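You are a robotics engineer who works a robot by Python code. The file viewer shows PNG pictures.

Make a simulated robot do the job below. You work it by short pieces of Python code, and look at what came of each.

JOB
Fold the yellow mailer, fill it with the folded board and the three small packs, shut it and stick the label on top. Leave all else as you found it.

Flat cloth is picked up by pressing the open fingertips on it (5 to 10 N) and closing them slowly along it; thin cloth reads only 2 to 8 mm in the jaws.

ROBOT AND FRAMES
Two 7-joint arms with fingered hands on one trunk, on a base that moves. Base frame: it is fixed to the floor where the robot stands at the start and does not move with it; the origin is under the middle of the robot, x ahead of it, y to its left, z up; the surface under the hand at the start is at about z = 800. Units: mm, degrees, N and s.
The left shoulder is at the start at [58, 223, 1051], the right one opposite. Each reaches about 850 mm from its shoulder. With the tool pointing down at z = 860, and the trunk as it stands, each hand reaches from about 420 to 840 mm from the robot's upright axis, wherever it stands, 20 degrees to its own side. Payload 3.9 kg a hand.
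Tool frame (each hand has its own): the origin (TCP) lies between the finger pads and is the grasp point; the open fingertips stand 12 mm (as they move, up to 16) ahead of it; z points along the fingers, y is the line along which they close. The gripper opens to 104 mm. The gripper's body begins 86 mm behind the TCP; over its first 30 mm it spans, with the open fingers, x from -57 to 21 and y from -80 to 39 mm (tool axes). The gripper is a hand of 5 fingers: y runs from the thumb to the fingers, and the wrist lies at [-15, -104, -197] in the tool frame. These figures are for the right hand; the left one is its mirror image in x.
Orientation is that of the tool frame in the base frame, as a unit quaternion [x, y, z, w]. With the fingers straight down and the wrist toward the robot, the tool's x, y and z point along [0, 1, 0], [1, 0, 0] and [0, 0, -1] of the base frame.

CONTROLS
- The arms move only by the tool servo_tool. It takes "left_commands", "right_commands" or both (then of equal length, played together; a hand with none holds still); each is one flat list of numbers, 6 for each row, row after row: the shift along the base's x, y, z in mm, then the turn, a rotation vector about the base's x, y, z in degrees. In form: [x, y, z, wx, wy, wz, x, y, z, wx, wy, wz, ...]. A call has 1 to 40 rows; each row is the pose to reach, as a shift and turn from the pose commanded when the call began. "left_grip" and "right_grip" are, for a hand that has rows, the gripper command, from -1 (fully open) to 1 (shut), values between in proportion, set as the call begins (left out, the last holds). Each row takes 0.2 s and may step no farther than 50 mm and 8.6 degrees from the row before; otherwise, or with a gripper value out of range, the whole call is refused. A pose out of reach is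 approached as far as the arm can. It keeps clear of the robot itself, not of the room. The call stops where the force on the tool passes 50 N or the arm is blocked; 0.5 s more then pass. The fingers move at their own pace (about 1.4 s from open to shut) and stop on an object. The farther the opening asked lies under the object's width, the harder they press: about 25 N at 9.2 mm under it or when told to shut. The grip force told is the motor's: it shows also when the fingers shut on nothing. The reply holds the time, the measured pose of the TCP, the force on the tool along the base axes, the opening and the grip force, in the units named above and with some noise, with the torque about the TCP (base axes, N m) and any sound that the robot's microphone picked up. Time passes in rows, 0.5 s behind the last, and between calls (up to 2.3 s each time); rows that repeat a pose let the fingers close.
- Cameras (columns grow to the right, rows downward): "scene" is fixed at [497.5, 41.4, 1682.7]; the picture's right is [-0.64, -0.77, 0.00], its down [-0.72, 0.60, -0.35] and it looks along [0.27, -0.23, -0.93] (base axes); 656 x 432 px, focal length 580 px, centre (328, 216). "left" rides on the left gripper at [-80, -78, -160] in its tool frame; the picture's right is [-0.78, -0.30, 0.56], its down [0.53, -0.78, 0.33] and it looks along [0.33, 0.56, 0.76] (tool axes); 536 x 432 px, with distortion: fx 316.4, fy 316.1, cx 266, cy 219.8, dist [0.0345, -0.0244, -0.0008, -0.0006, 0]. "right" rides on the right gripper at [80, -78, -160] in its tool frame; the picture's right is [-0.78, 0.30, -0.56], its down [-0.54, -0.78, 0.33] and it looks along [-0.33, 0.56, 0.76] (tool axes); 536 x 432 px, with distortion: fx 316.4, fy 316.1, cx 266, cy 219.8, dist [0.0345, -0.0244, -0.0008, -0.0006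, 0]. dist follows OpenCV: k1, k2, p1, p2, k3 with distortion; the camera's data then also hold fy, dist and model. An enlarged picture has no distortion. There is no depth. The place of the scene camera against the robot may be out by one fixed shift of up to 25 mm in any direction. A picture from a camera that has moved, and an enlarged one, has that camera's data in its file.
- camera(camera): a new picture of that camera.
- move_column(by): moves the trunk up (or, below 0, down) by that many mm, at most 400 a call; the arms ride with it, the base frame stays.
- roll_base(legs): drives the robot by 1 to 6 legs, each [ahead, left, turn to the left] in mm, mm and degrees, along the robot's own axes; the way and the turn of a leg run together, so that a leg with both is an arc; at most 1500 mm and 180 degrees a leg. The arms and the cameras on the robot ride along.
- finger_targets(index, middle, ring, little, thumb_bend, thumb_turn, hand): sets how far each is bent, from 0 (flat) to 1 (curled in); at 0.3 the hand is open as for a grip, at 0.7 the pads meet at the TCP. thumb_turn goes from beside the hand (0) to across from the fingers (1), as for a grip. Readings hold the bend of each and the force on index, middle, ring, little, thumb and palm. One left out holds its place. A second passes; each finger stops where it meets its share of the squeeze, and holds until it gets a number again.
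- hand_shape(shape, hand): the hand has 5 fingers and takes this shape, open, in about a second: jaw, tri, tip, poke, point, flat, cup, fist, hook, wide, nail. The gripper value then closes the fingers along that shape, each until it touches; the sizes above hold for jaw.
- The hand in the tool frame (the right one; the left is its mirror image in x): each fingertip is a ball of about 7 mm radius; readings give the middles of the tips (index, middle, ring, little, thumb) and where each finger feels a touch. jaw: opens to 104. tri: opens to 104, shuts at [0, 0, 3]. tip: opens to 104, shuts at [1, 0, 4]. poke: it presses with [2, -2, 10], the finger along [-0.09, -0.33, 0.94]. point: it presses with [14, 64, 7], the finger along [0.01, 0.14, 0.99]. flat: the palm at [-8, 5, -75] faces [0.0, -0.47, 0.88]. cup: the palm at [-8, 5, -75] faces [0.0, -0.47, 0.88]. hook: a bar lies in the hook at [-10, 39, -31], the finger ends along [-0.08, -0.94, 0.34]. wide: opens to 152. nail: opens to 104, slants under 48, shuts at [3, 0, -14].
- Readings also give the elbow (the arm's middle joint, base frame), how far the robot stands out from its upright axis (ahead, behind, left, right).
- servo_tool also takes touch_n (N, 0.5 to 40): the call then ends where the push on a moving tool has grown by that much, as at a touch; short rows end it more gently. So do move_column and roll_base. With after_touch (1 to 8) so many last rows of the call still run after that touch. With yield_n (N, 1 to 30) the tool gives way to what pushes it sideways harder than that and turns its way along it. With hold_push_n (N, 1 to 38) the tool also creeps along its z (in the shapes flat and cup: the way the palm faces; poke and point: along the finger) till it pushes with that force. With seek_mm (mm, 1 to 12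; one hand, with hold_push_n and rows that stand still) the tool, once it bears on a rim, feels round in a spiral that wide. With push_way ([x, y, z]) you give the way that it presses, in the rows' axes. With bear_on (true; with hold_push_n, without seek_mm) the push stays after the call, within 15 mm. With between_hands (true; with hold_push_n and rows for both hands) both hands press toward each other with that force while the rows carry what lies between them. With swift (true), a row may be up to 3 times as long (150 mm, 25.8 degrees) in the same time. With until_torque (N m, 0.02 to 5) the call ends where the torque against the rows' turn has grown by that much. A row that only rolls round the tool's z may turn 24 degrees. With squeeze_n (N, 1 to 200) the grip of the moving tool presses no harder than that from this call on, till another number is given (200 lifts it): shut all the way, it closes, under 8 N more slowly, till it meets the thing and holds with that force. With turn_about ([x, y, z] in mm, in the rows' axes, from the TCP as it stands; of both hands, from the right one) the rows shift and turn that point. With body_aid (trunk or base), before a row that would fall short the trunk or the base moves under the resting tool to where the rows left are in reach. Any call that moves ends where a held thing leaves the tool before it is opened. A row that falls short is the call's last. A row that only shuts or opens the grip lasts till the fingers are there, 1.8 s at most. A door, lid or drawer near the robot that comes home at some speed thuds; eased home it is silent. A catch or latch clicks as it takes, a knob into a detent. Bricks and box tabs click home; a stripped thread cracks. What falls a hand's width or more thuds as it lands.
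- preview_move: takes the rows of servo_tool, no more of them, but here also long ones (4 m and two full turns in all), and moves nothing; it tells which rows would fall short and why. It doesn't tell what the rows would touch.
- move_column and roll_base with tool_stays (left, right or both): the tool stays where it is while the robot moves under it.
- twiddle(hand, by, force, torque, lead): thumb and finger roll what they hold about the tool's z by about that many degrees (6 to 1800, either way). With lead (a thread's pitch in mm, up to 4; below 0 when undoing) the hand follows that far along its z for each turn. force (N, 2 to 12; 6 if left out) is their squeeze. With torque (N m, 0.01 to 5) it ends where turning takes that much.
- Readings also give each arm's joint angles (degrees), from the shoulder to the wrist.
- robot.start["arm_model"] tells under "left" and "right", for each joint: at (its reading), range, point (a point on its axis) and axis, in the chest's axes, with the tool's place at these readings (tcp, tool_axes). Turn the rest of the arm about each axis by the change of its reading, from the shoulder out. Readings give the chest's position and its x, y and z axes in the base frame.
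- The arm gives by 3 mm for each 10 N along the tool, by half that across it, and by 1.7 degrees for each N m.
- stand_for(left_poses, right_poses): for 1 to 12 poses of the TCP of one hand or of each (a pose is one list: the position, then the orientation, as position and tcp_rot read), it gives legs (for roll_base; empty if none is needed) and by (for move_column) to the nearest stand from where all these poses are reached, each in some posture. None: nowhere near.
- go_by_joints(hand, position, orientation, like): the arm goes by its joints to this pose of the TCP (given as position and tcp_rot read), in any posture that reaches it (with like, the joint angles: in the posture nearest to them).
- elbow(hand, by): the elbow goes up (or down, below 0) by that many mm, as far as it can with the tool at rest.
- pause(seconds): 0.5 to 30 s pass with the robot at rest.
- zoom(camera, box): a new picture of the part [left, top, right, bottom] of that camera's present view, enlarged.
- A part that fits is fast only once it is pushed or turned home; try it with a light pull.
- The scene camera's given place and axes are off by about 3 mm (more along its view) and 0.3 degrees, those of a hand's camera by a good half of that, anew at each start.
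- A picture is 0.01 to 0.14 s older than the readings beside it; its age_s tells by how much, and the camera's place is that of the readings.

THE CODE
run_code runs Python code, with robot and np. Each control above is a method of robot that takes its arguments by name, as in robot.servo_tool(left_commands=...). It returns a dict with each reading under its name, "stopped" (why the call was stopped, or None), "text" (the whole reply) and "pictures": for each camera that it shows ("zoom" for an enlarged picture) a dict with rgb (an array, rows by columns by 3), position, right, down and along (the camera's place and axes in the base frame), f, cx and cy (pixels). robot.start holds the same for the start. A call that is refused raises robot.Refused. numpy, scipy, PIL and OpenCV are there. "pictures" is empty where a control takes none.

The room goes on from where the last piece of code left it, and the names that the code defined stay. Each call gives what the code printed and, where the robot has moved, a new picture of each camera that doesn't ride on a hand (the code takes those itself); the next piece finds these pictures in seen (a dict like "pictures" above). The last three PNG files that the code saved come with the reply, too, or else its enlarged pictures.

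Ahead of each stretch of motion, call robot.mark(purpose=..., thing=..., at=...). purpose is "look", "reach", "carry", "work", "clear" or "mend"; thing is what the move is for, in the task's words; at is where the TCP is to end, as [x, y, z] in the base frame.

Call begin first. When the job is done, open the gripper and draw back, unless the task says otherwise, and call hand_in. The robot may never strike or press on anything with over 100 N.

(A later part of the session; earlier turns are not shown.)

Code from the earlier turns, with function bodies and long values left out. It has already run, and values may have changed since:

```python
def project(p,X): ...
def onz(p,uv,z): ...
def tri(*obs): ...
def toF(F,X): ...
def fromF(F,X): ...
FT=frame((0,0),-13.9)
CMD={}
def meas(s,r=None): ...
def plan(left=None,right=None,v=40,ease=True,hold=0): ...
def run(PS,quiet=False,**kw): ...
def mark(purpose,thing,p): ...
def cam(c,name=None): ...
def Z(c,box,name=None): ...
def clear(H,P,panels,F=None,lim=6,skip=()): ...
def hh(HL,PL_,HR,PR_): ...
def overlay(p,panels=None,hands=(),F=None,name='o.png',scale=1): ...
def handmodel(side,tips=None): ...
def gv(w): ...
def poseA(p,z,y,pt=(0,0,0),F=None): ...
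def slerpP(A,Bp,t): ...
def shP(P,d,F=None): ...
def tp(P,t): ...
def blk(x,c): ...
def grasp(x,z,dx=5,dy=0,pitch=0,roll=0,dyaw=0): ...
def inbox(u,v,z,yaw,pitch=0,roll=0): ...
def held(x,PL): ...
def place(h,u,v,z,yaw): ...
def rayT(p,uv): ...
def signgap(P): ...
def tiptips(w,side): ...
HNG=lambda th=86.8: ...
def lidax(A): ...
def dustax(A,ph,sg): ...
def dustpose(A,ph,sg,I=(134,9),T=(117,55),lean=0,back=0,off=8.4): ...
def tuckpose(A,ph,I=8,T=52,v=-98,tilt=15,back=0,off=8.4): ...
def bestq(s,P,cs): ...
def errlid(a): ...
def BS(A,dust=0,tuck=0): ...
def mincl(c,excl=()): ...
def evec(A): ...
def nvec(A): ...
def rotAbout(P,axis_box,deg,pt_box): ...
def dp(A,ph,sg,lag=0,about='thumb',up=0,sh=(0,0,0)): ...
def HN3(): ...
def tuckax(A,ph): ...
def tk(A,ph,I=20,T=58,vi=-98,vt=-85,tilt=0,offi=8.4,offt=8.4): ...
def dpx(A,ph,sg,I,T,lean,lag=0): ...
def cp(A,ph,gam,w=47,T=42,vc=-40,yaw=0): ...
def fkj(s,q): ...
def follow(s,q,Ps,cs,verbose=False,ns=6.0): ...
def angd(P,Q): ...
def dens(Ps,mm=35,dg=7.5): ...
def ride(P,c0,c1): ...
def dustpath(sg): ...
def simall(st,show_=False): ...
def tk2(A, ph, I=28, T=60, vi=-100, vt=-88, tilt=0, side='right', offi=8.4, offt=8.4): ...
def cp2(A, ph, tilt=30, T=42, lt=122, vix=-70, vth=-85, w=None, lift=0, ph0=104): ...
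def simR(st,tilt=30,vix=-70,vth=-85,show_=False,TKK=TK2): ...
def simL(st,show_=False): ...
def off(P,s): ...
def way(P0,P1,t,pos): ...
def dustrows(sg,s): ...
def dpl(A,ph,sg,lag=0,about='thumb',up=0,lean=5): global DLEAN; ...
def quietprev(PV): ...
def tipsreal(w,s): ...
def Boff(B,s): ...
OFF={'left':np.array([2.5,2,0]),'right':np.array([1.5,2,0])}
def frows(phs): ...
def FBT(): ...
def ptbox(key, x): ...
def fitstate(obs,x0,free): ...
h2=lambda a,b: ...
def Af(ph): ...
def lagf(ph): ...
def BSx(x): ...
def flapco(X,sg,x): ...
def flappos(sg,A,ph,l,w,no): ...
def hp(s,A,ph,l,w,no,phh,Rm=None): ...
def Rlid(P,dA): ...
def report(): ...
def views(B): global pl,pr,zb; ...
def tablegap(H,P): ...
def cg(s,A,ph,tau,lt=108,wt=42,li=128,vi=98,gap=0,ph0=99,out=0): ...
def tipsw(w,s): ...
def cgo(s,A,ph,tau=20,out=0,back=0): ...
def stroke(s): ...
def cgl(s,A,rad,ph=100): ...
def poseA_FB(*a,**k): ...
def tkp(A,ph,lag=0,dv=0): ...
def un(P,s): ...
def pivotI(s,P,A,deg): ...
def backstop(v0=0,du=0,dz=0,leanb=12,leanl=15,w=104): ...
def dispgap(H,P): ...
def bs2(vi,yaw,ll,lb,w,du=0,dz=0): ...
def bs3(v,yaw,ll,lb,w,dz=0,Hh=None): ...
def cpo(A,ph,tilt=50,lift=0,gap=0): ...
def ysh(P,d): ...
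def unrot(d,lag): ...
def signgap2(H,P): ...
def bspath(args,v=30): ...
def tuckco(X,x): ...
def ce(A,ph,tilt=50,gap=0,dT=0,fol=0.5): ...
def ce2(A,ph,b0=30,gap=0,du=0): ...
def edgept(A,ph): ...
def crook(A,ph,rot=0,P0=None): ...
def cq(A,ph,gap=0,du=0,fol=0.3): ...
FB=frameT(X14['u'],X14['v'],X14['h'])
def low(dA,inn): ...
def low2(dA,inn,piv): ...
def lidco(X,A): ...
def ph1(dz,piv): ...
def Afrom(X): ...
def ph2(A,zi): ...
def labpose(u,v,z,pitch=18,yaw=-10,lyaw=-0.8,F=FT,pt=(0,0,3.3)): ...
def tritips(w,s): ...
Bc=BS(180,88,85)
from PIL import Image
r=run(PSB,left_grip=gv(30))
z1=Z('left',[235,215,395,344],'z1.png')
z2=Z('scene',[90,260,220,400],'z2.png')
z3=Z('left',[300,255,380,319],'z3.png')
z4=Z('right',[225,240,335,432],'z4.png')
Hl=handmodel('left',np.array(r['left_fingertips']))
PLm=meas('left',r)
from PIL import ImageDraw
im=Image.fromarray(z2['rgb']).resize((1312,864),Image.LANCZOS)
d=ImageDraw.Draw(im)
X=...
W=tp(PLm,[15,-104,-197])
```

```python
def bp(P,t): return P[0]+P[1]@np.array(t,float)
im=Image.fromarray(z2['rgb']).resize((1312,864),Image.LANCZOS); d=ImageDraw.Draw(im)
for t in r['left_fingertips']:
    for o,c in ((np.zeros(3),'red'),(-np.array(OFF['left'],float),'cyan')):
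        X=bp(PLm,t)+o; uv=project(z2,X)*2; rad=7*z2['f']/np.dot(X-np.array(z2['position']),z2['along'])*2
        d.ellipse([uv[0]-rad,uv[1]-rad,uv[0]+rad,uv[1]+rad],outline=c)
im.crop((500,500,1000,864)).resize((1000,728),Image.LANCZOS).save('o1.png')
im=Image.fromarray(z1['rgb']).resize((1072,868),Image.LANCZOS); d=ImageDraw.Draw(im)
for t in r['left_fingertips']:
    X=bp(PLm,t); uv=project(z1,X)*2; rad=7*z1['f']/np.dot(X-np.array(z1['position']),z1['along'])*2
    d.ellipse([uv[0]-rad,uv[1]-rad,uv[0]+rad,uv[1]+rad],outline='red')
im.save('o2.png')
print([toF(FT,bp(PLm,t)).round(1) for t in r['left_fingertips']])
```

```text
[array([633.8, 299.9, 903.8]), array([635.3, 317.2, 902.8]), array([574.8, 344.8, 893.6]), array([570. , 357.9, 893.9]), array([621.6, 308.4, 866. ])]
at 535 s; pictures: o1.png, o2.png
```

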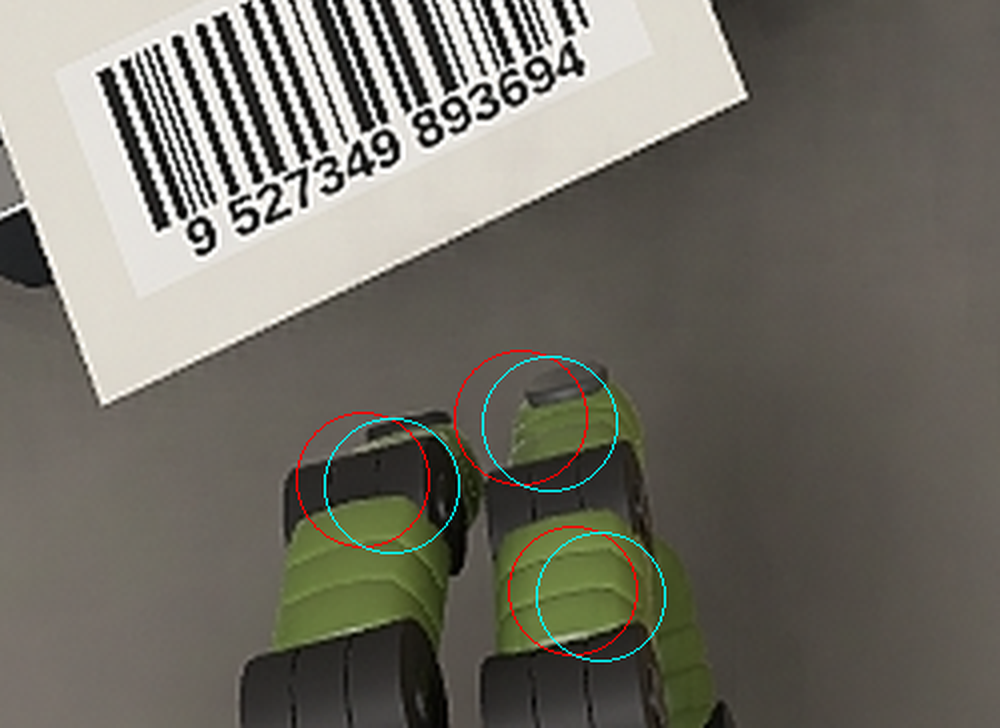

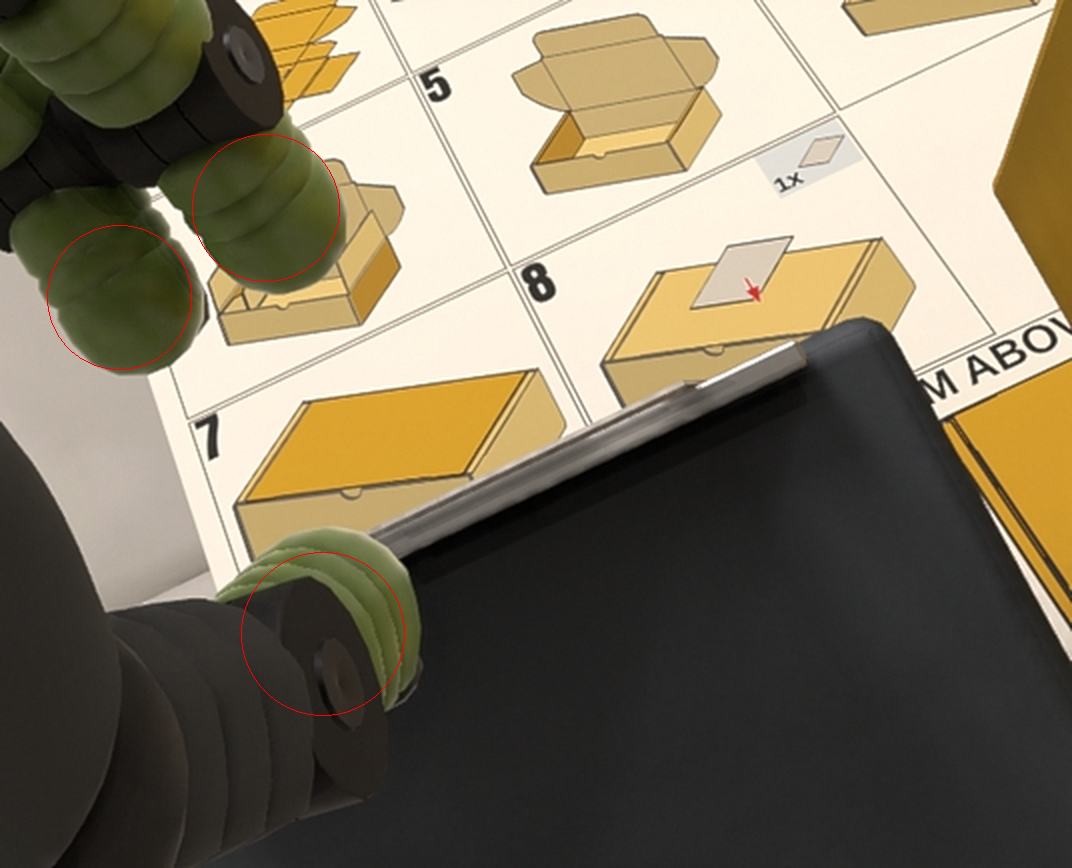

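```python
print(type(Hl), [type(x) for x in Hl] if isinstance(Hl,(tuple,list)) and len(Hl)<6 else len(Hl))
try:
    pts,rad,nm=Hl
    for p_,r_,n_ in zip(pts,rad,nm):
        if n_.startswith(('ring','little')): print(n_,np.round(p_,1),r_)
except Exception as e: print(e)
z5=Z('right',[255,365,325,422],'z5.png')
im=Image.fromarray(z5['rgb']).resize((1072,868),Image.LANCZOS); d=ImageDraw.Draw(im)
sx=1072/z5['rgb'].shape[1]; sy=868/z5['rgb'].shape[0]
for t in r['left_fingertips']:
    X=bp(PLm,t); uv=project(z5,X)*[sx,sy]; rad_=7*z5['f']/np.dot(X-np.array(z5['position']),z5['along'])*sx
    d.ellipse([uv[0]-rad_,uv[1]-rad_,uv[0]+rad_,uv[1]+rad_],outline='red')
for zz in (0,-10,-20,-30):
    a=project(z5,bp(PLm,[25,-20,zz]))*[sx,sy]; b=project(z5,bp(PLm,[25,20,zz]))*[sx,sy]
    d.line([*a,*b],fill='cyan'); d.text(tuple(a),str(zz),fill='cyan')
a=project(z5,bp(PLm,[25,0,0]))*[sx,sy]; b=project(z5,bp(PLm,[25,0,-60]))*[sx,sy]; d.line([*a,*b],fill='yellow')
im.save('o1.png')
```

```text
<class 'tuple'> [<class 'numpy.ndarray'>, <class 'numpy.ndarray'>, <class 'numpy.ndarray'>]
'numpy.float64' object has no attribute 'startswith'
at 535 s; pictures: z5.png, o1.png
```

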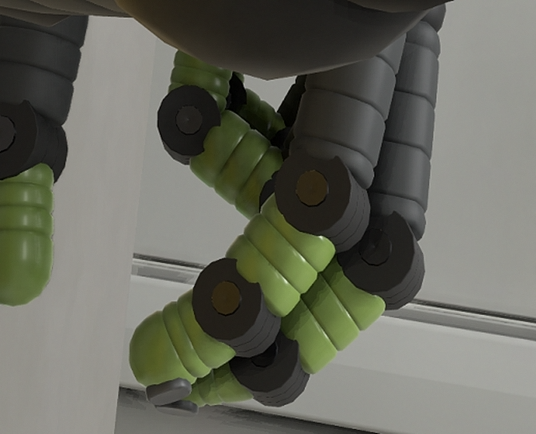

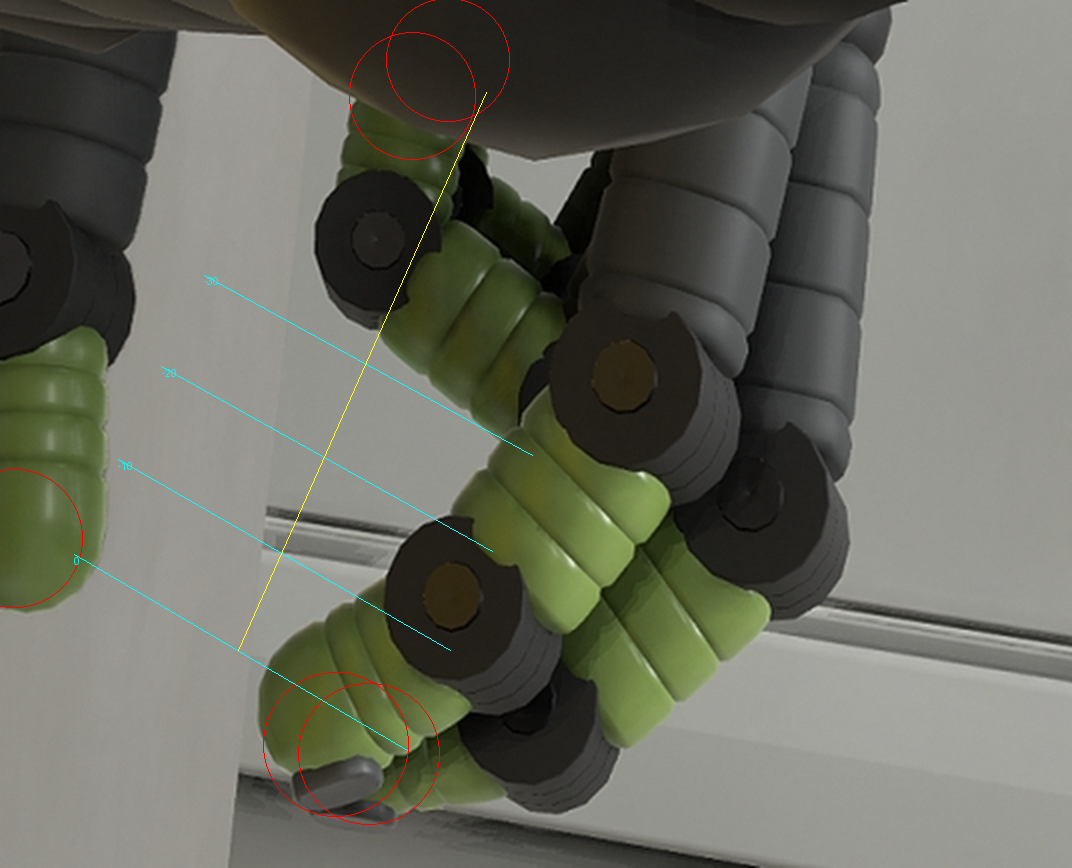

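```python
OL=np.array([3.5,3.0,0])
def lp(u,v,z,pitch=19,**kw):
    P=labpose(u,v,z,pitch=pitch,**kw); return (P[0]+OL,P[1])
Pm=lp(646,308.8,875.5); Ppin=lp(676.5,308.8,874.3)
PS=plan(left=[Pm,Ppin],v=12)
print(len(PS['left']),[toF(FT,P[0]).round(1).tolist() for P in PS['left']])
pv=quietprev(PS); print(pv)
if 'every row' in pv:
    mark('reach','label',Ppin)
    r=run(PS,touch_n=4)
    z1=Z('left',[205,205,365,334],'z1.png')
    z2=Z('scene',[90,260,220,400],'z2.png')
```

```text
6 [[630.0, 309.8, 882.1], [638.6, 311.7, 878.1], [649.2, 313.8, 876.3], [660.4, 314.3, 875.7], [670.2, 313.8, 875.4], [676.1, 313.2, 875.4]]
every row is in reach
t 537.5 stopped: None
left [675.73 314.13 873.4 ] ypr [ -1.15 -71.05  -9.83] F [ 0.41 -0.41  0.7 ] w 28.3 tri ff [0.0, 0.0, 0.1, 0.0, 0.0, 0.1] q [61, 39, -116, 78, -72, -75, 156]
at 538 s; pictures: scene, z1.png, z2.png
```

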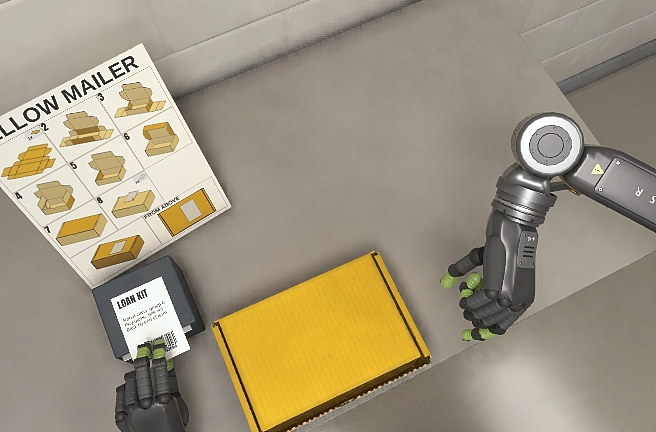

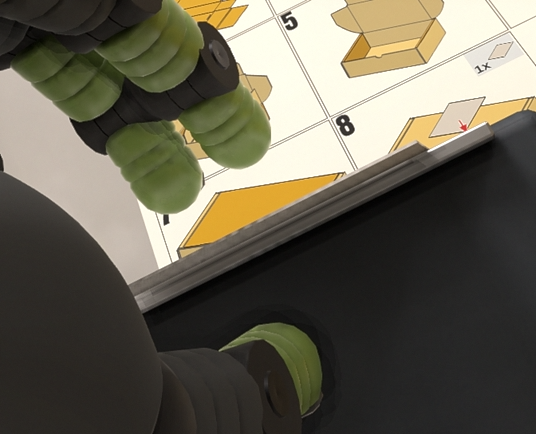

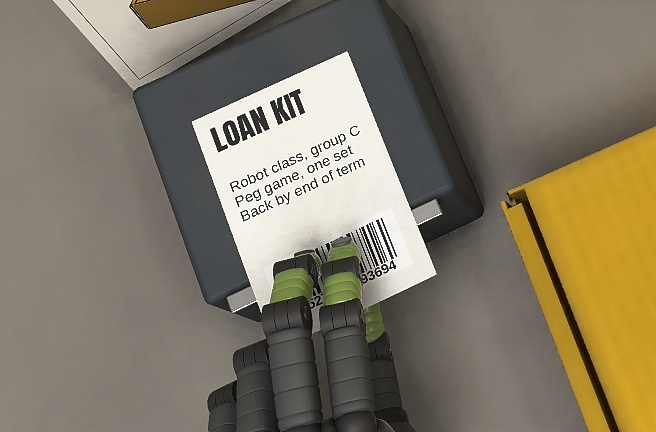

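```python
P=(CMD['left'][0]+np.array([0,0,1.3]),CMD['left'][1])
r=run({'left':[P]*4},left_grip=1,squeeze_n=8)
print(r['left_fingertips'],r['left_grip_force'])
z1=Z('left',[205,205,365,334],'z1.png')
z2=Z('scene',[90,260,220,400],'z2.png')
```

```text
t 538.9 stopped: None
left [674.37 313.38 875.5 ] ypr [ -1.03 -71.21 -10.01] F [-1.8  -0.24  1.4 ] w 0.2 tri ff [1.0, 0.8, 0.0, 0.0, 0.5, 0.0] q [61, 39, -116, 78, -72, -75, 156]
  > left_mean force: [-0.3, 0.1, 0.91]
  > left_touch: [[-9.0, 1.0, 7.3], [8.8, 3.1, 7.3], -, -, [-0.9, -1.9, -2.5]]
  > right_mean force: [0.15, 0.11, -0.03]
[[-9.0, 7.2, 4.8], [8.8, 9.3, 5.0], [24.9, -7.3, -54.9], [35.8, -7.4, -61.2], [-0.2, -8.5, 4.3]] 5.5
at 539 s; pictures: scene, z1.png, z2.png
```

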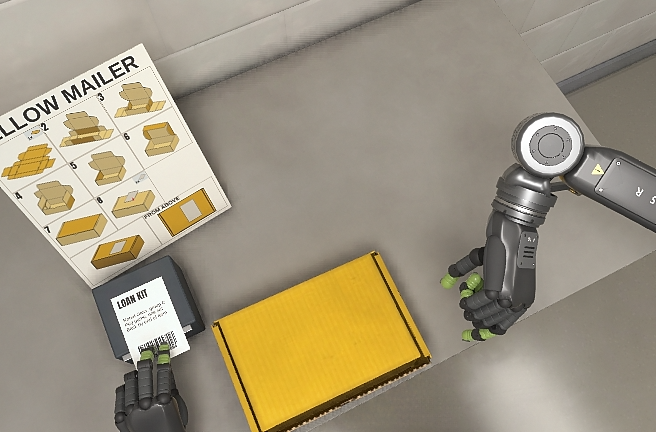

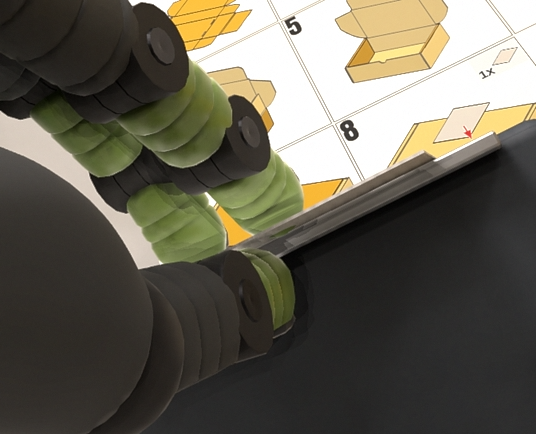

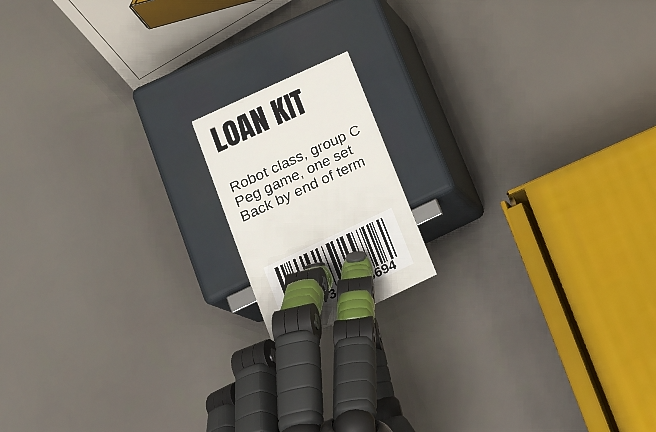

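```python
P0=CMD['left']
seq=[shP(P0,d,FT) for d in ([-0.5,0,0.2],[-3,0,1.2],[-7,0,3],[-12,0,5.5],[-17,0,8.5],[-22,0,12])]
mark('carry','label',seq[-1])
r=run({'left':seq},touch_n=7)
print(r['left_fingertips'],r['left_grip_force'])
z1=Z('left',[205,205,365,334],'z1.png')
z2=Z('scene',[90,260,220,400],'z2.png')
```

```text
t 540.2 stopped: stopped in row 4 (left hand): the force on the tool changed by as much as was asked; the commanded pose now lies on the row's line, as far along as the tool got
left [675.29 314.23 876.4 ] ypr [ -0.55 -71.23 -10.24] F [1.72 0.94 2.  ] w 0.2 tri ff [5.3, 2.9, 0.1, 0.0, 6.5, 0.0] q [61, 39, -116, 78, -72, -75, 156]
  > left_touch: [[-9.9, -0.1, 6.5], [9.8, 0.9, 5.4], -, -, [0.2, -1.9, 0.9]]
[[-10.5, 2.7, 3.7], [9.2, 6.4, 4.6], [24.8, -5.6, -64.5], [35.2, -7.0, -69.5], [0.0, -6.9, 2.8]] 7.8
at 540 s; pictures: scene, z1.png, z2.png
```

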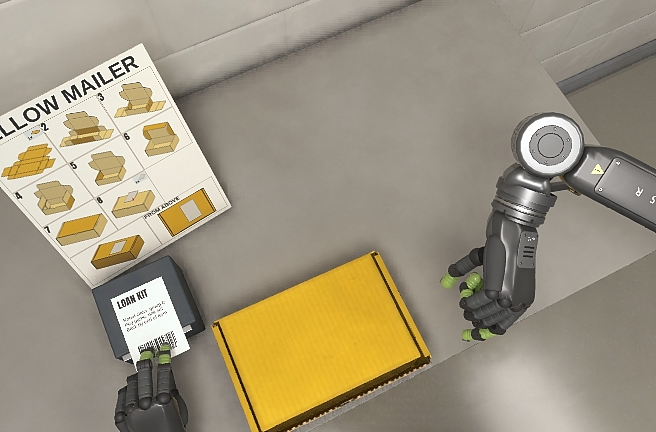

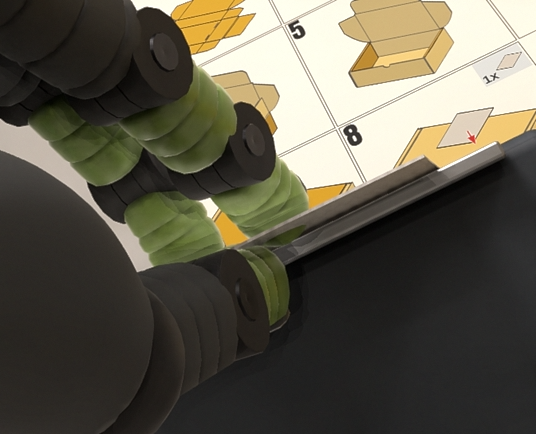

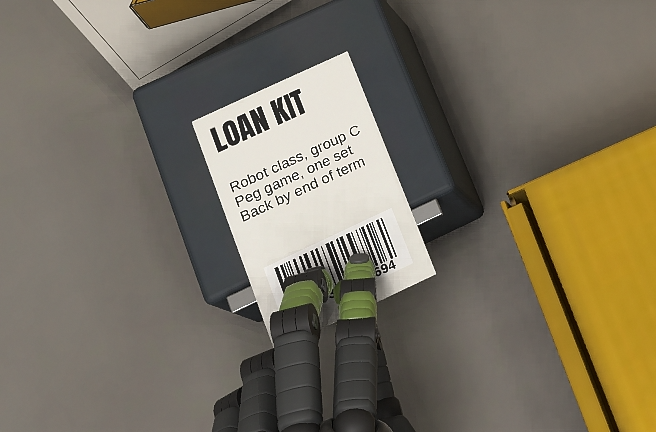

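```python
print(r['text'][:1500])
print(toF(FT,CMD['left'][0]))
z3=Z('left',[265,235,365,316],'z3.png')
z4=Z('scene',[115,310,205,385],'z4.png')
pr=cam('right','r_now.png')
```

```text
time: 540.2
left_position: [731.0, 142.8, 876.4]
left_tcp_rot: [0.672, 0.455, 0.298, 0.503]
left_ft_force: [1.9, 0.5, 2.0]
left_ft_torque: [-0.02, -0.06, 0.0]
left_width: 0.2
left_grip_force: 7.8
left_shape: tri
left_bend: [0.7, 0.7, 1.0, 1.0, 0.7, 1.0]
left_finger forces: [5.3, 2.9, 0.1, 0.0, 6.5, 0.0]
left_fingertips: [[-10.5, 2.7, 3.7], [9.2, 6.4, 4.6], [24.8, -5.6, -64.5], [35.2, -7.0, -69.5], [0.0, -6.9, 2.8]]
left_touch: [[-9.9, -0.1, 6.5], [9.8, 0.9, 5.4], -, -, [0.2, -1.9, 0.9]]
left_joint angles: [60.9, 39.4, -115.8, 78.5, -71.6, -74.9, 156.0]
left_elbow: [425.5, 419.0, 1065.3]
right_position: [513.3, -188.2, 975.3]
right_tcp_rot: [-0.494, 0.802, 0.229, 0.245]
right_ft_force: [0.5, -0.5, -0.7]
right_ft_torque: [0.0, -0.02, -0.02]
right_width: 55.2
right_grip_force: 0.1
right_shape: tip
right_bend: [0.48, 0.93, 0.95, 0.96, 0.49, 1.0]
right_finger forces: [0.0, 0.0, 0.0, 0.0, 0.0, 0.1]
right_fingertips: [[0.1, 34.3, 3.6], [-9.2, -3.6, -47.1], [-24.5, -7.3, -55.3], [-36.7, -7.9, -61.2], [0.4, -35.1, 4.1]]
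right_joint angles: [66.2, 44.5, -64.1, 79.1, -51.5, 99.5, 40.9]
right_elbow: [288.0, -426.8, 1110.0]
left joints allow a turn about the tool's z of: [260.0, -220.0]
trunk travel left (down, up): [-321.0, 70.0]
robot x, y, heading: [122.4, 44.9, -9.4]
stands out: [602.0, 354.0, 495.0, 516.0]
chest position: [100.2, 49.0, 1207.0]
chest axes: [[0.986, -0.1652, -0.0209], [0.1652, 0.9863, 0.0002], [0.0206, -0.0036, 0.9998]]
stopped in row 4 (left hand): the force on the to
[675.29 314.23 876.4 ]
at 540 s; pictures: z3.png, z4.png, r_now.png
```

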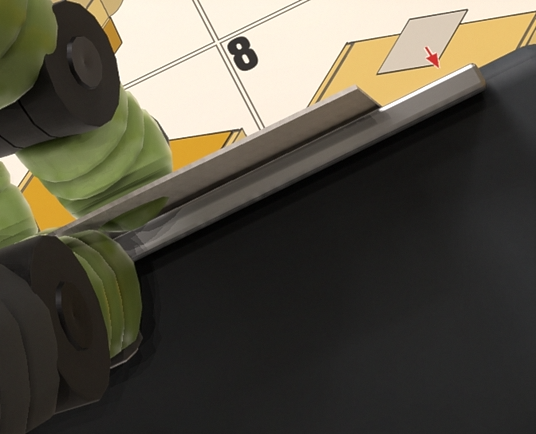

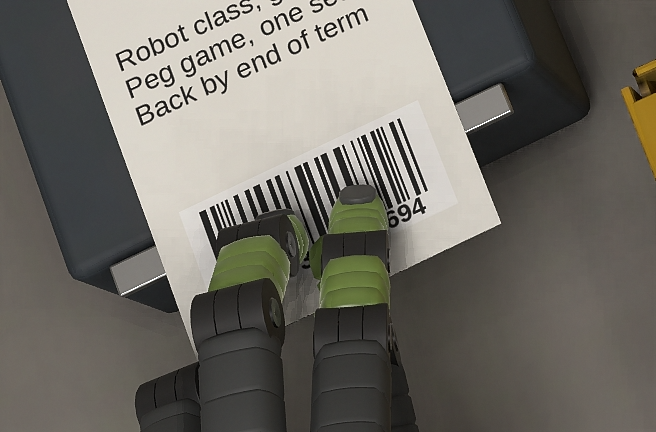

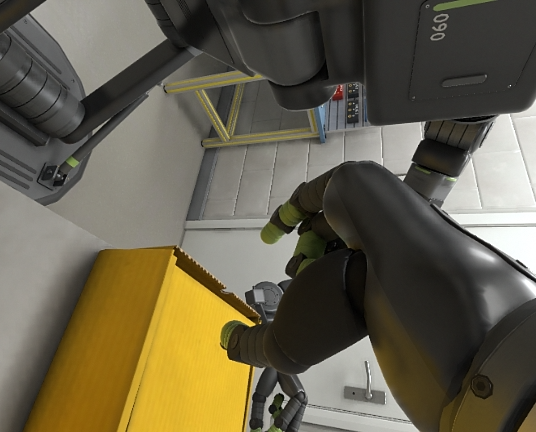

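```python
P0=CMD['left']
seq=[shP(P0,d,FT) for d in ([0,0,1.5],[0.2,0,4],[0.5,0,7],[0.9,0,10],[1.4,0,13])]
mark('carry','label',seq[-1])
r=run({'left':seq},touch_n=7)
print(r['left_fingertips'],r['left_grip_force'],r['left_ft_torque'])
z1=Z('left',[205,205,365,334],'z1.png')
z2=Z('scene',[90,260,220,400],'z2.png')
```

```text
t 541.8 stopped: None
left [674.88 315.05 888.1 ] ypr [ -0.55 -71.23 -10.24] F [0.37 0.61 0.8 ] w 0.2 tri ff [3.9, 2.7, 0.0, 0.1, 6.9, 0.0] q [62, 41, -115, 81, -71, -74, 155]
  > left_touch: [[-9.3, -1.3, 3.7], [10.4, -0.6, 2.9], -, -, [-1.3, -1.1, 3.0]]
[[-8.7, 2.8, 3.8], [9.2, 5.0, 2.3], [25.4, -5.4, -63.7], [36.6, -6.9, -71.6], [0.3, -6.7, 2.8]] 7.9 [-0.02, -0.02, -0.03]
at 542 s; pictures: scene, z1.png, z2.png
```

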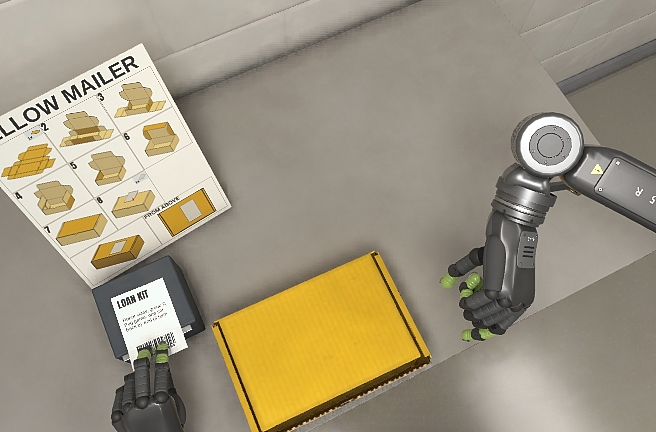

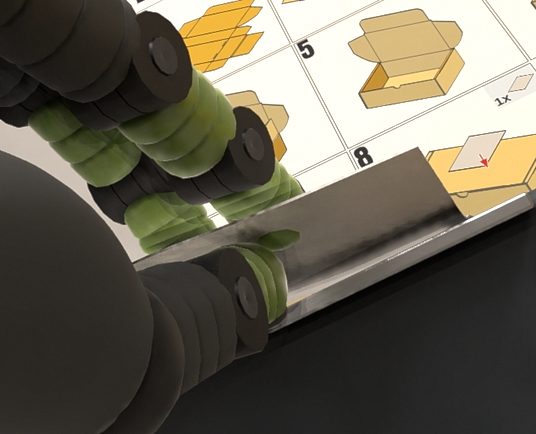

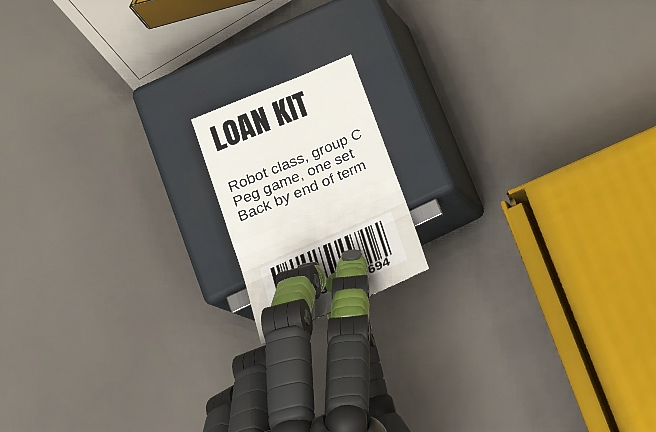

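```python
P0=CMD['left']
seq=[shP(P0,d,FT) for d in ([0.3,0,3],[0.8,0,8],[1.3,0,13],[1.6,0,18],[1.6,0,23],[1.2,-0.5,28],[0.3,-1,33],[-1,-2,38],[-3,-3.5,42],[-5,-5,46])]
mark('carry','label',seq[-1])
r=run({'left':seq},touch_n=5)
print(r['left_fingertips'],r['left_grip_force'],r['left_ft_torque'])
z1=Z('left',[215,190,415,351],'z1.png')
z2=Z('scene',[80,260,220,400],'z2.png')
```

```text
t 544.2 stopped: None
left [671.1  308.66 936.7 ] ypr [ -0.74 -71.05 -10.12] F [-0.68  0.24 -0.5 ] w 0.2 tri ff [4.0, 2.3, 0.1, 0.1, 6.5, 0.1] q [67, 45, -115, 91, -68, -72, 149]
  > left_touch: [[-7.9, -1.9, 4.4], [10.3, 1.4, 3.1], -, -, [-1.3, -1.1, 3.0]]
[[-8.0, 3.1, 4.7], [9.0, 5.8, 4.2], [24.6, -4.0, -64.7], [36.6, -6.9, -71.6], [0.3, -6.7, 2.8]] 8.1 [0.02, 0.0, 0.04]
at 544 s; pictures: scene, z1.png, z2.png
```

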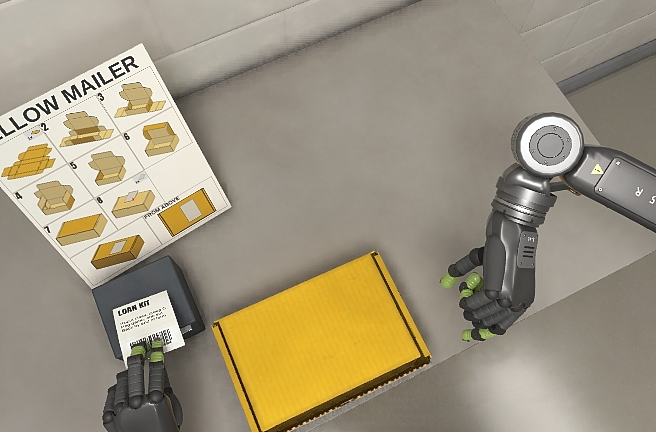

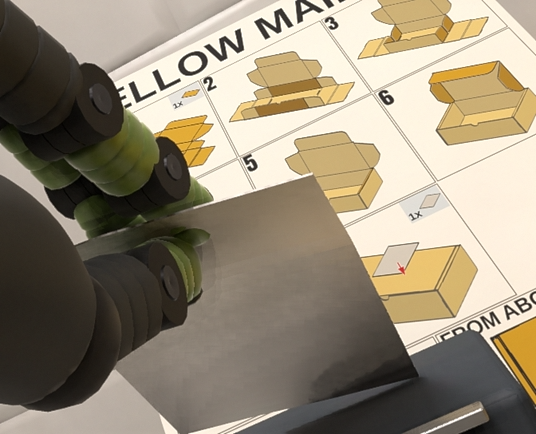

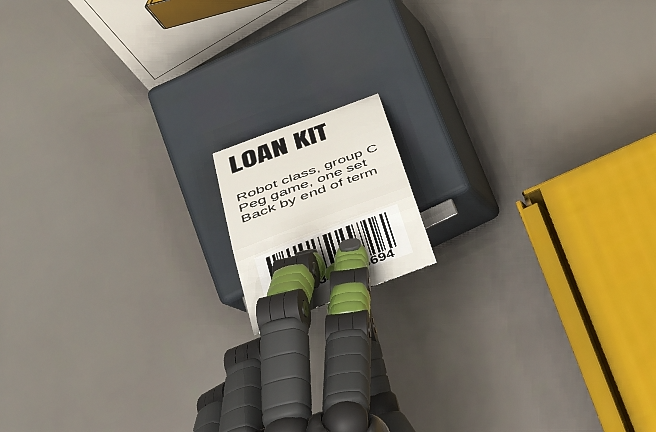

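```python
z1b=Z('left',[205,215,405,376],'z1.png')
z2b=Z('scene',[100,280,200,375],'z2.png')
PLm=meas('left',r)
for nm,a,b in (('NR',(313,174),(437,262)),('FR',(417,376),(378,94)),('FL',(177,432),(214,153))):
    X,e=tri((z1,a),(z2,b)); print(nm,toF(FT,X).round(1),e,'tool',(PLm[1].T@(X+OL-PLm[0])).round(1))
print('pinch',toF(FT,bp(PLm,[0,0,3.3])-OL))
```

```text
NR [655.4 267.2 932.5] [1.1, 1.1] tool [-39.2  -8.   -3.7]
FR [752.4 273.  875.6] [1.0, 1.0] tool [-12.8 -30.4 103.5]
FL [754.4 346.7 888. ] [1.2, 1.2] tool [ 59.2 -18.3  87.6]
pinch [671.49 304.28 935.65]
at 544 s; pictures: z1.png, z2.png
```

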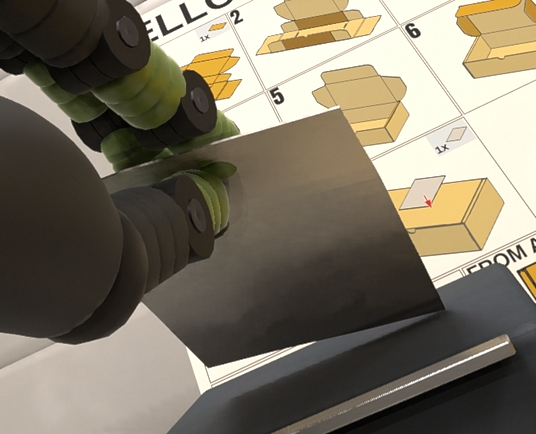

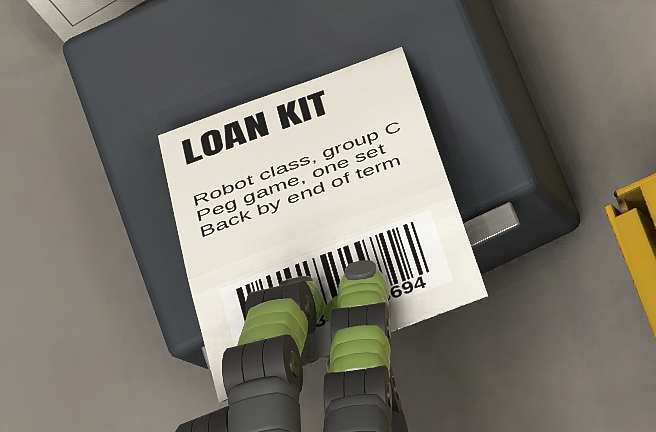

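```python
from scipy.spatial.transform import Rotation as Rot
Cn={}
for nm,a,b in (('NR',(339,107),(487,295)),('FR',(444,310),(401,47)),('FL',(206,367),(159,134))):
    X,e=tri((z1b,a),(z2b,b)); Cn[nm]=X; print(nm,toF(FT,X).round(1),e)
lat=Cn['FL']-Cn['FR']; print('width',np.linalg.norm(lat)); lat/=np.linalg.norm(lat); print('lat T',FT[1].T@lat)
Cn['NL']=Cn['NR']+75.4*lat; print(project(z2b,Cn['NL']))
LT={k:PLm[1].T@(X+OL-PLm[0]) for k,X in Cn.items()}     # label corners in the tool frame
latT=PLm[1].T@lat
vb=FB[1][:,1]
def level(R,extra=0):
    a=R@latT; ax=np.cross(a,vb); R2=Rot.from_rotvec(ax/np.linalg.norm(ax)*np.arccos(np.clip(a@vb,-1,1))).as_matrix()@R
    return Rot.from_rotvec(vb*np.radians(extra)).as_matrix()@R2
Rl=level(PLm[1])
print('axes in box',(FB[1].T@Rl).round(2))
for k,t in LT.items(): print(k,(FB[1].T@Rl@(t-np.array([0,0,3.3]))).round(1))
print(OFF, FB)
```

```text
NR [655.6 267.4 932.7] [1.0, 1.0]
FR [752.7 273.1 875.2] [0.9, 0.9]
FL [755.1 346.8 887.2] [0.9, 0.9]
width 74.68267311813699
lat T [0.03 0.99 0.16]
[213.44 403.38]
axes in box [[ 0.15  0.32  0.93]
 [ 0.97  0.16 -0.21]
 [-0.21  0.93 -0.29]]
NR [-14.7 -37.4   3. ]
FR [ 82.2 -37.9 -55. ]
FL [ 82.2  36.8 -55. ]
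NL [-14.7  38.    3. ]
{'left': array([2.5, 2. , 0. ]), 'right': array([1.5, 2. , 0. ])} (array([601.52, -39.67,   0.  ]), array([[ 0.96,  0.26,  0.  ],
       [-0.26,  0.96,  0.  ],
       [ 0.  ,  0.  ,  1.  ]]))
at 544 s; pictures: none, as the robot has not moved
```

```python
OLb=np.array([3.0,2.5,0]); ORb=np.array(OFF['right'],float)
PIN=np.array([0,0,3.3])
def lpin(u,v,z,R=None):
    R=Rl if R is None else R
    return (fromF(FB,np.array([u,v,z],float))+OLb-R@PIN,R)
def rtip(u,v,z,zax=(0.3,0.0,-0.95),yax=(0,1,0)):
    P=poseA([u,v,z],zax,yax,pt=(0,0,3.8),F=FB); return (P[0]+ORb,P[1])
Hl=handmodel('left',np.array(r['left_fingertips']))
Hr=handmodel('right',tipsw(30,'right'))
Lhov=lpin(-22,-20,951)
Rwait=rtip(55,-100,945)
P0=CMD['left']
print('now box',toF(FB,bp(P0,PIN)-OLb))
La=(lpin(70,185,959)[0],slerpP(P0,Lhov,0.35)[1]); Lb=(lpin(25,90,964)[0],slerpP(P0,Lhov,0.8)[1])
PSC=plan(left=[La,Lb,Lhov],right=[Rwait],v=30)
print(len(PSC['left']),len(PSC['right']),angd(CMD['right'],Rwait) if True else '')
for P,Q in zip(PSC['left'],PSC['right']):
    fr=toF(FB,bp(P,LT['FR'])-OLb)
    print(toF(FB,P[0]).round(0),'FR',fr.round(0),mincl(clear(Hl,P,Bc,F=FB,lim=60)),'| R',toF(FB,Q[0]).round(0),mincl(clear(Hr,Q,Bc,F=FB,lim=60)),hh(Hl,P,Hr,Q))
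print(quietprev(PSC))
for ex in (0,6,12):
  for h in (18,21,24,27,30):
    Rx=level(PLm[1],ex); P=lpin(-36,-20,881.3+h,Rx)
    Ho=handmodel('left',tritips(14,'left'))
    print(ex,h,mincl(clear(Hl,P,Bc,F=FB,lim=60)),mincl(clear(Ho,P,Bc,F=FB,lim=60)),tablegap(Hl,P),hh(Ho,P,Hr,rtip(45,-20,889)))
```

```text
now box [ 73.99 201.38 934.36]
19 19 82.172733573727
[ 73. 202. 942.] FR [156. 169. 881.] (40, 'cam-front') | R [ -43. -162.  976.] (99, '') (285, 'cam', 'index3')
[ 72. 198. 951.] FR [155. 163. 890.] (47, 'cam-front') | R [ -39. -159.  975.] (99, '') (277, 'cam', 'index3')
[ 70. 192. 959.] FR [153. 156. 899.] (54, 'cam-front') | R [ -35. -157.  974.] (99, '') (267, 'cam', 'index3')
[ 67. 183. 961.] FR [150. 147. 901.] (57, 'cam-front') | R [ -30. -154.  973.] (99, '') (256, 'cam', 'index2')
[ 63. 172. 962.] FR [146. 135. 903.] (99, '') | R [ -25. -150.  971.] (99, '') (241, 'cam', 'index2')
[ 56. 159. 963.] FR [140. 121. 904.] (59, 'wristjoint-front') | R [ -19. -146.  970.] (99, '') (226, 'cam', 'index2')
[ 49. 143. 964.] FR [132. 105. 906.] (52, 'wrist-outerL') | R [ -12. -142.  968.] (99, '') (210, 'cam', 'index2')
[ 40. 126. 965.] FR [123.  88. 907.] (46, 'wrist-outerL') | R [  -5. -137.  966.] (99, '') (197, 'cam', 'index2')
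[ 31. 109. 965.] FR [114.  70. 907.] (43, 'wrist-front') | R [   1. -133.  964.] (99, '') (186, 'cam', 'index2')
[ 24.  92. 965.] FR [107.  52. 908.] (44, 'wrist-front') | R [   8. -128.  962.] (99, '') (178, 'index3', 'index2')
[ 16.  76. 965.] FR [ 99.  36. 908.] (46, 'wrist-front') | R [  15. -124.  960.] (99, '') (152, 'index3', 'index2')
[  9.  61. 964.] FR [ 93.  20. 907.] (49, 'wrist-front') | R [  22. -119.  958.] (99, '') (127, 'index3', 'index2')
[  3.  46. 962.] FR [ 86.   5. 905.] (51, 'wrist-front') | R [  28. -115.  956.] (99, '') (105, 'index3', 'index2')
[ -3.  32. 960.] FR [ 80. -10. 904.] (53, 'wrist-front') | R [  34. -111.  954.] (99, '') (85, 'index3', 'index1')
[ -9.  19. 958.] FR [ 74. -23. 902.] (55, 'wrist-front') | R [  40. -107.  953.] (99, '') (68, 'index3', 'index1')
[-13.   7. 956.] FR [ 70. -34. 900.] (54, 'thenar-lid') | R [  45. -104.  951.] (99, '') (57, 'index3', 'index1')
[-17.  -3. 955.] FR [ 66. -44. 898.] (53, 'thenar-lid') | R [  49. -101.  950.] (59, 'index3-lid') (52, 'index3', 'index1')
[-21. -11. 953.] FR [ 62. -52. 897.] (52, 'thenar-front') | R [ 52. -99. 949.] (57, 'index3-lid') (51, 'index3', 'index1')
[-23. -16. 952.] FR [ 60. -58. 896.] (51, 'thenar-front') | R [ 55. -98. 949.] (57, 'index3-lid') (52, 'index3', 'index1')
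every row is in reach
0 18 (-1, 'thumb1-lid') (-8, 'thumb1-lid') (79, np.str_('thenar')) (33, 'middle2', 'palm')
0 21 (2, 'thumb1-lid') (-5, 'thumb1-lid') (82, np.str_('thenar')) (31, 'middle2', 'palm')
0 24 (5, 'thumb1-lid') (-2, 'thumb1-lid') (85, np.str_('thenar')) (29, 'middle2', 'palm')
0 27 (8, 'thumb1-lid') (1, 'thumb1-lid') (88, np.str_('thenar')) (27, 'middle2', 'palm')
0 30 (11, 'thumb1-lid') (4, 'thumb1-lid') (91, np.str_('thenar')) (26, 'middle2', 'palm')
6 18 (2, 'thumb1-lid') (-4, 'thumb1-lid') (83, np.str_('thumb1')) (30, 'middle2', 'palm')
6 21 (5, 'thumb1-lid') (-1, 'thumb1-lid') (86, np.str_('thumb1')) (29, 'middle2', 'palm')
6 24 (8, 'thumb1-lid') (2, 'thumb1-lid') (89, np.str_('thumb1')) (27, 'middle2', 'palm')
6 27 (11, 'thumb1-lid') (5, 'thumb1-lid') (92, np.str_('thumb1')) (25, 'middle2', 'palm')
6 30 (14, 'thumb1-lid') (8, 'thumb1-lid') (95, np.str_('thumb1')) (23, 'middle2', 'palm')
12 18 (6, 'thumb1-lid') (-1, 'thumb2-lid') (87, np.str_('thumb1')) (27, 'middle2', 'palm')
12 21 (9, 'thumb1-lid') (2, 'thumb2-lid') (90, np.str_('thumb1')) (25, 'middle2', 'palm')
12 24 (12, 'thumb1-lid') (5, 'thumb2-lid') (93, np.str_('thumb1')) (24, 'middle2', 'palm')
12 27 (15, 'thumb1-lid') (8, 'thumb2-lid') (96, np.str_('thumb1')) (22, 'middle2', 'palm')
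12 30 (18, 'thumb1-lid') (11, 'thumb2-lid') (99, np.str_('thumb1')) (21, 'middle2', 'palm')
at 544 s; pictures: scene
```

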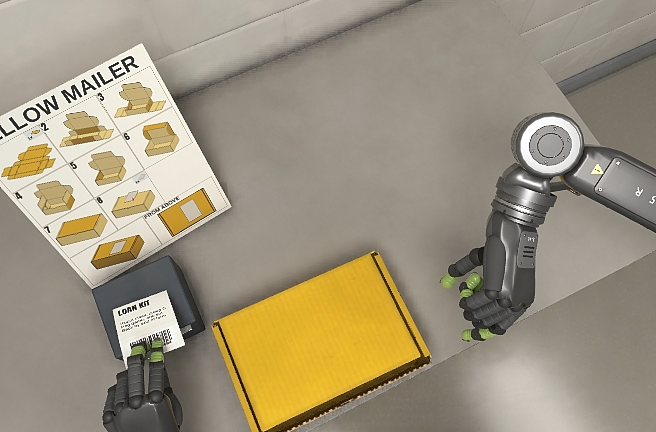

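```python
mark('carry','label',Lhov)
r=run(PSC,right_grip=gv(30))
print(r['left_fingertips'])
z1=Z('left',[205,215,405,376],'z1.png')
z2=Z('scene',[215,245,435,432],'z2.png')
pr=cam('right','r_now.png')
```

```text
t 549.2 stopped: None
left [568.45  90.3  951.5 ] ypr [ 24.37 -68.7  -36.41] F [ 0.07  0.12 -0.6 ] w 0.2 tri ff [3.9, 2.5, 0.1, 0.0, 6.5, 0.0] q [55, 21, -109, 104, -62, -92, 122]
right [645.98   4.31 948.  ] ypr [ 88.88   0.14 -17.42] F [-0.03 -1.14  0.  ] w 29.3 tip ff [0.1, 0.1, 0.1, 0.0, 0.0, 0.1] q [75, 42, -78, 93, -91, 52, 136]
  > left_touch: [[-8.7, -1.8, 4.4], [9.7, 1.0, 3.2], -, -, [-1.3, -1.0, 3.3]]
[[-8.0, 3.1, 4.7], [9.0, 5.8, 4.2], [24.6, -4.0, -64.7], [36.6, -6.9, -71.6], [0.3, -6.7, 2.8]]
at 549 s; pictures: scene, z1.png, z2.png, r_now.png
```

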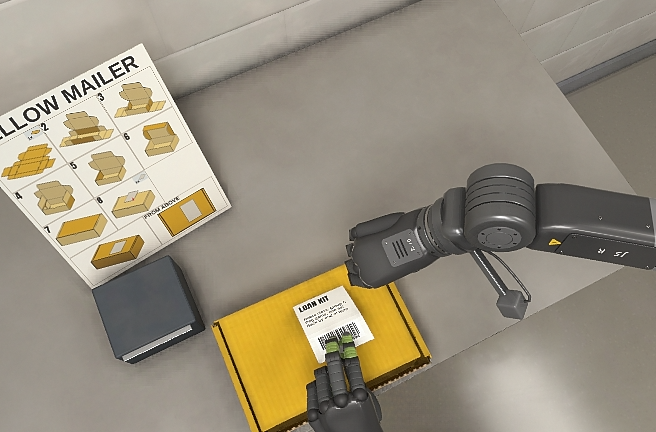

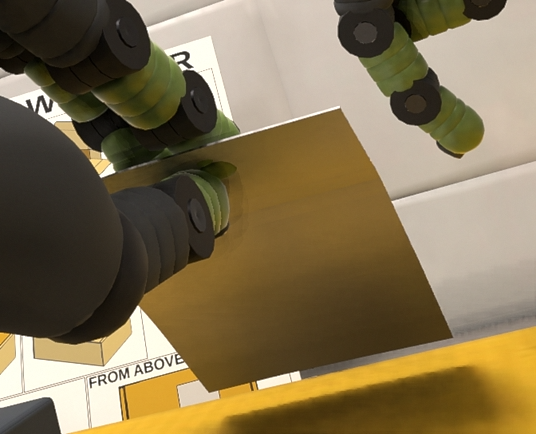

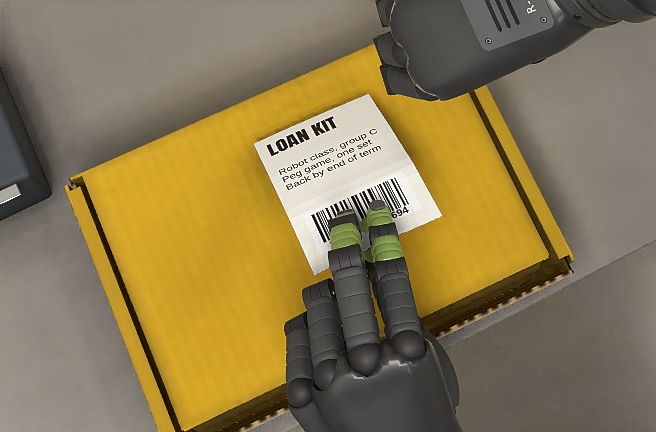

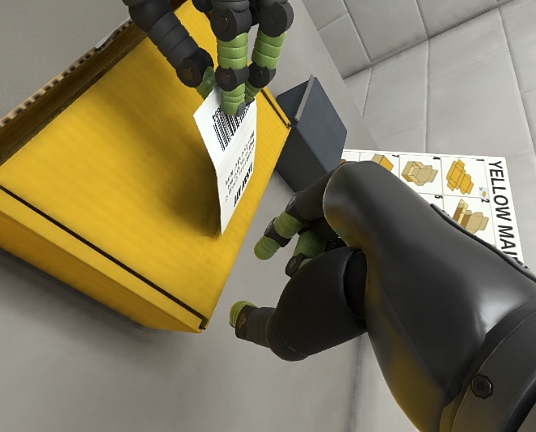

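```python
z3=Z('right',[130,75,340,245],'z3.png')
PLm=meas('left',r)
Cn={}
for nm,a,b in (('NR',(339,107),(441,215)),('FR',(452,337),(368,94)),('FL',(210,392),(254,144))):
    X,e=tri((z1,a),(z2,b)); Cn[nm]=X; print(nm,toF(FB,X).round(1),e)
print('3 cams',[(toF(FB,x[0]).round(1),x[1]) for x in (tri((pr,(221,236)),(z2,(368,94))),tri((pr,(194,114)),(z2,(441,215))))])
print('pinch',toF(FB,bp(PLm,PIN)-OLb))
for nm,uv in (('lidBL',(80,177)),('lidFR',(548,258)),('lidFL',(184,429)),('lidR',(471,95))): print(nm,toF(FB,onz(z2,uv,881.3)).round(1))
overlay(z2,Bc,[],F=FB,name='o1.png',scale=2)
```

```text
NR [-36.3 -57.4 954.5] [0.6, 0.6]
FR [ 54.5 -58.1 889.4] [0.5, 0.5]
FL [ 55.   16.4 889.3] [0.2, 0.2]
3 cams [(array([ 54.5, -58.6, 890.4]), [0.2, 0.2]), (array([-36. , -57.8, 956.5]), [0.5, 0.5])]
pinch [-23.74 -20.2  950.54]
lidBL [ 81.5 118.5 881.3]
lidFR [ -76.3 -114.1  881.3]
lidFL [-75.2 115.2 881.3]
lidR [  29.7 -116.7  881.3]
at 549 s; pictures: z3.png, o1.png
```

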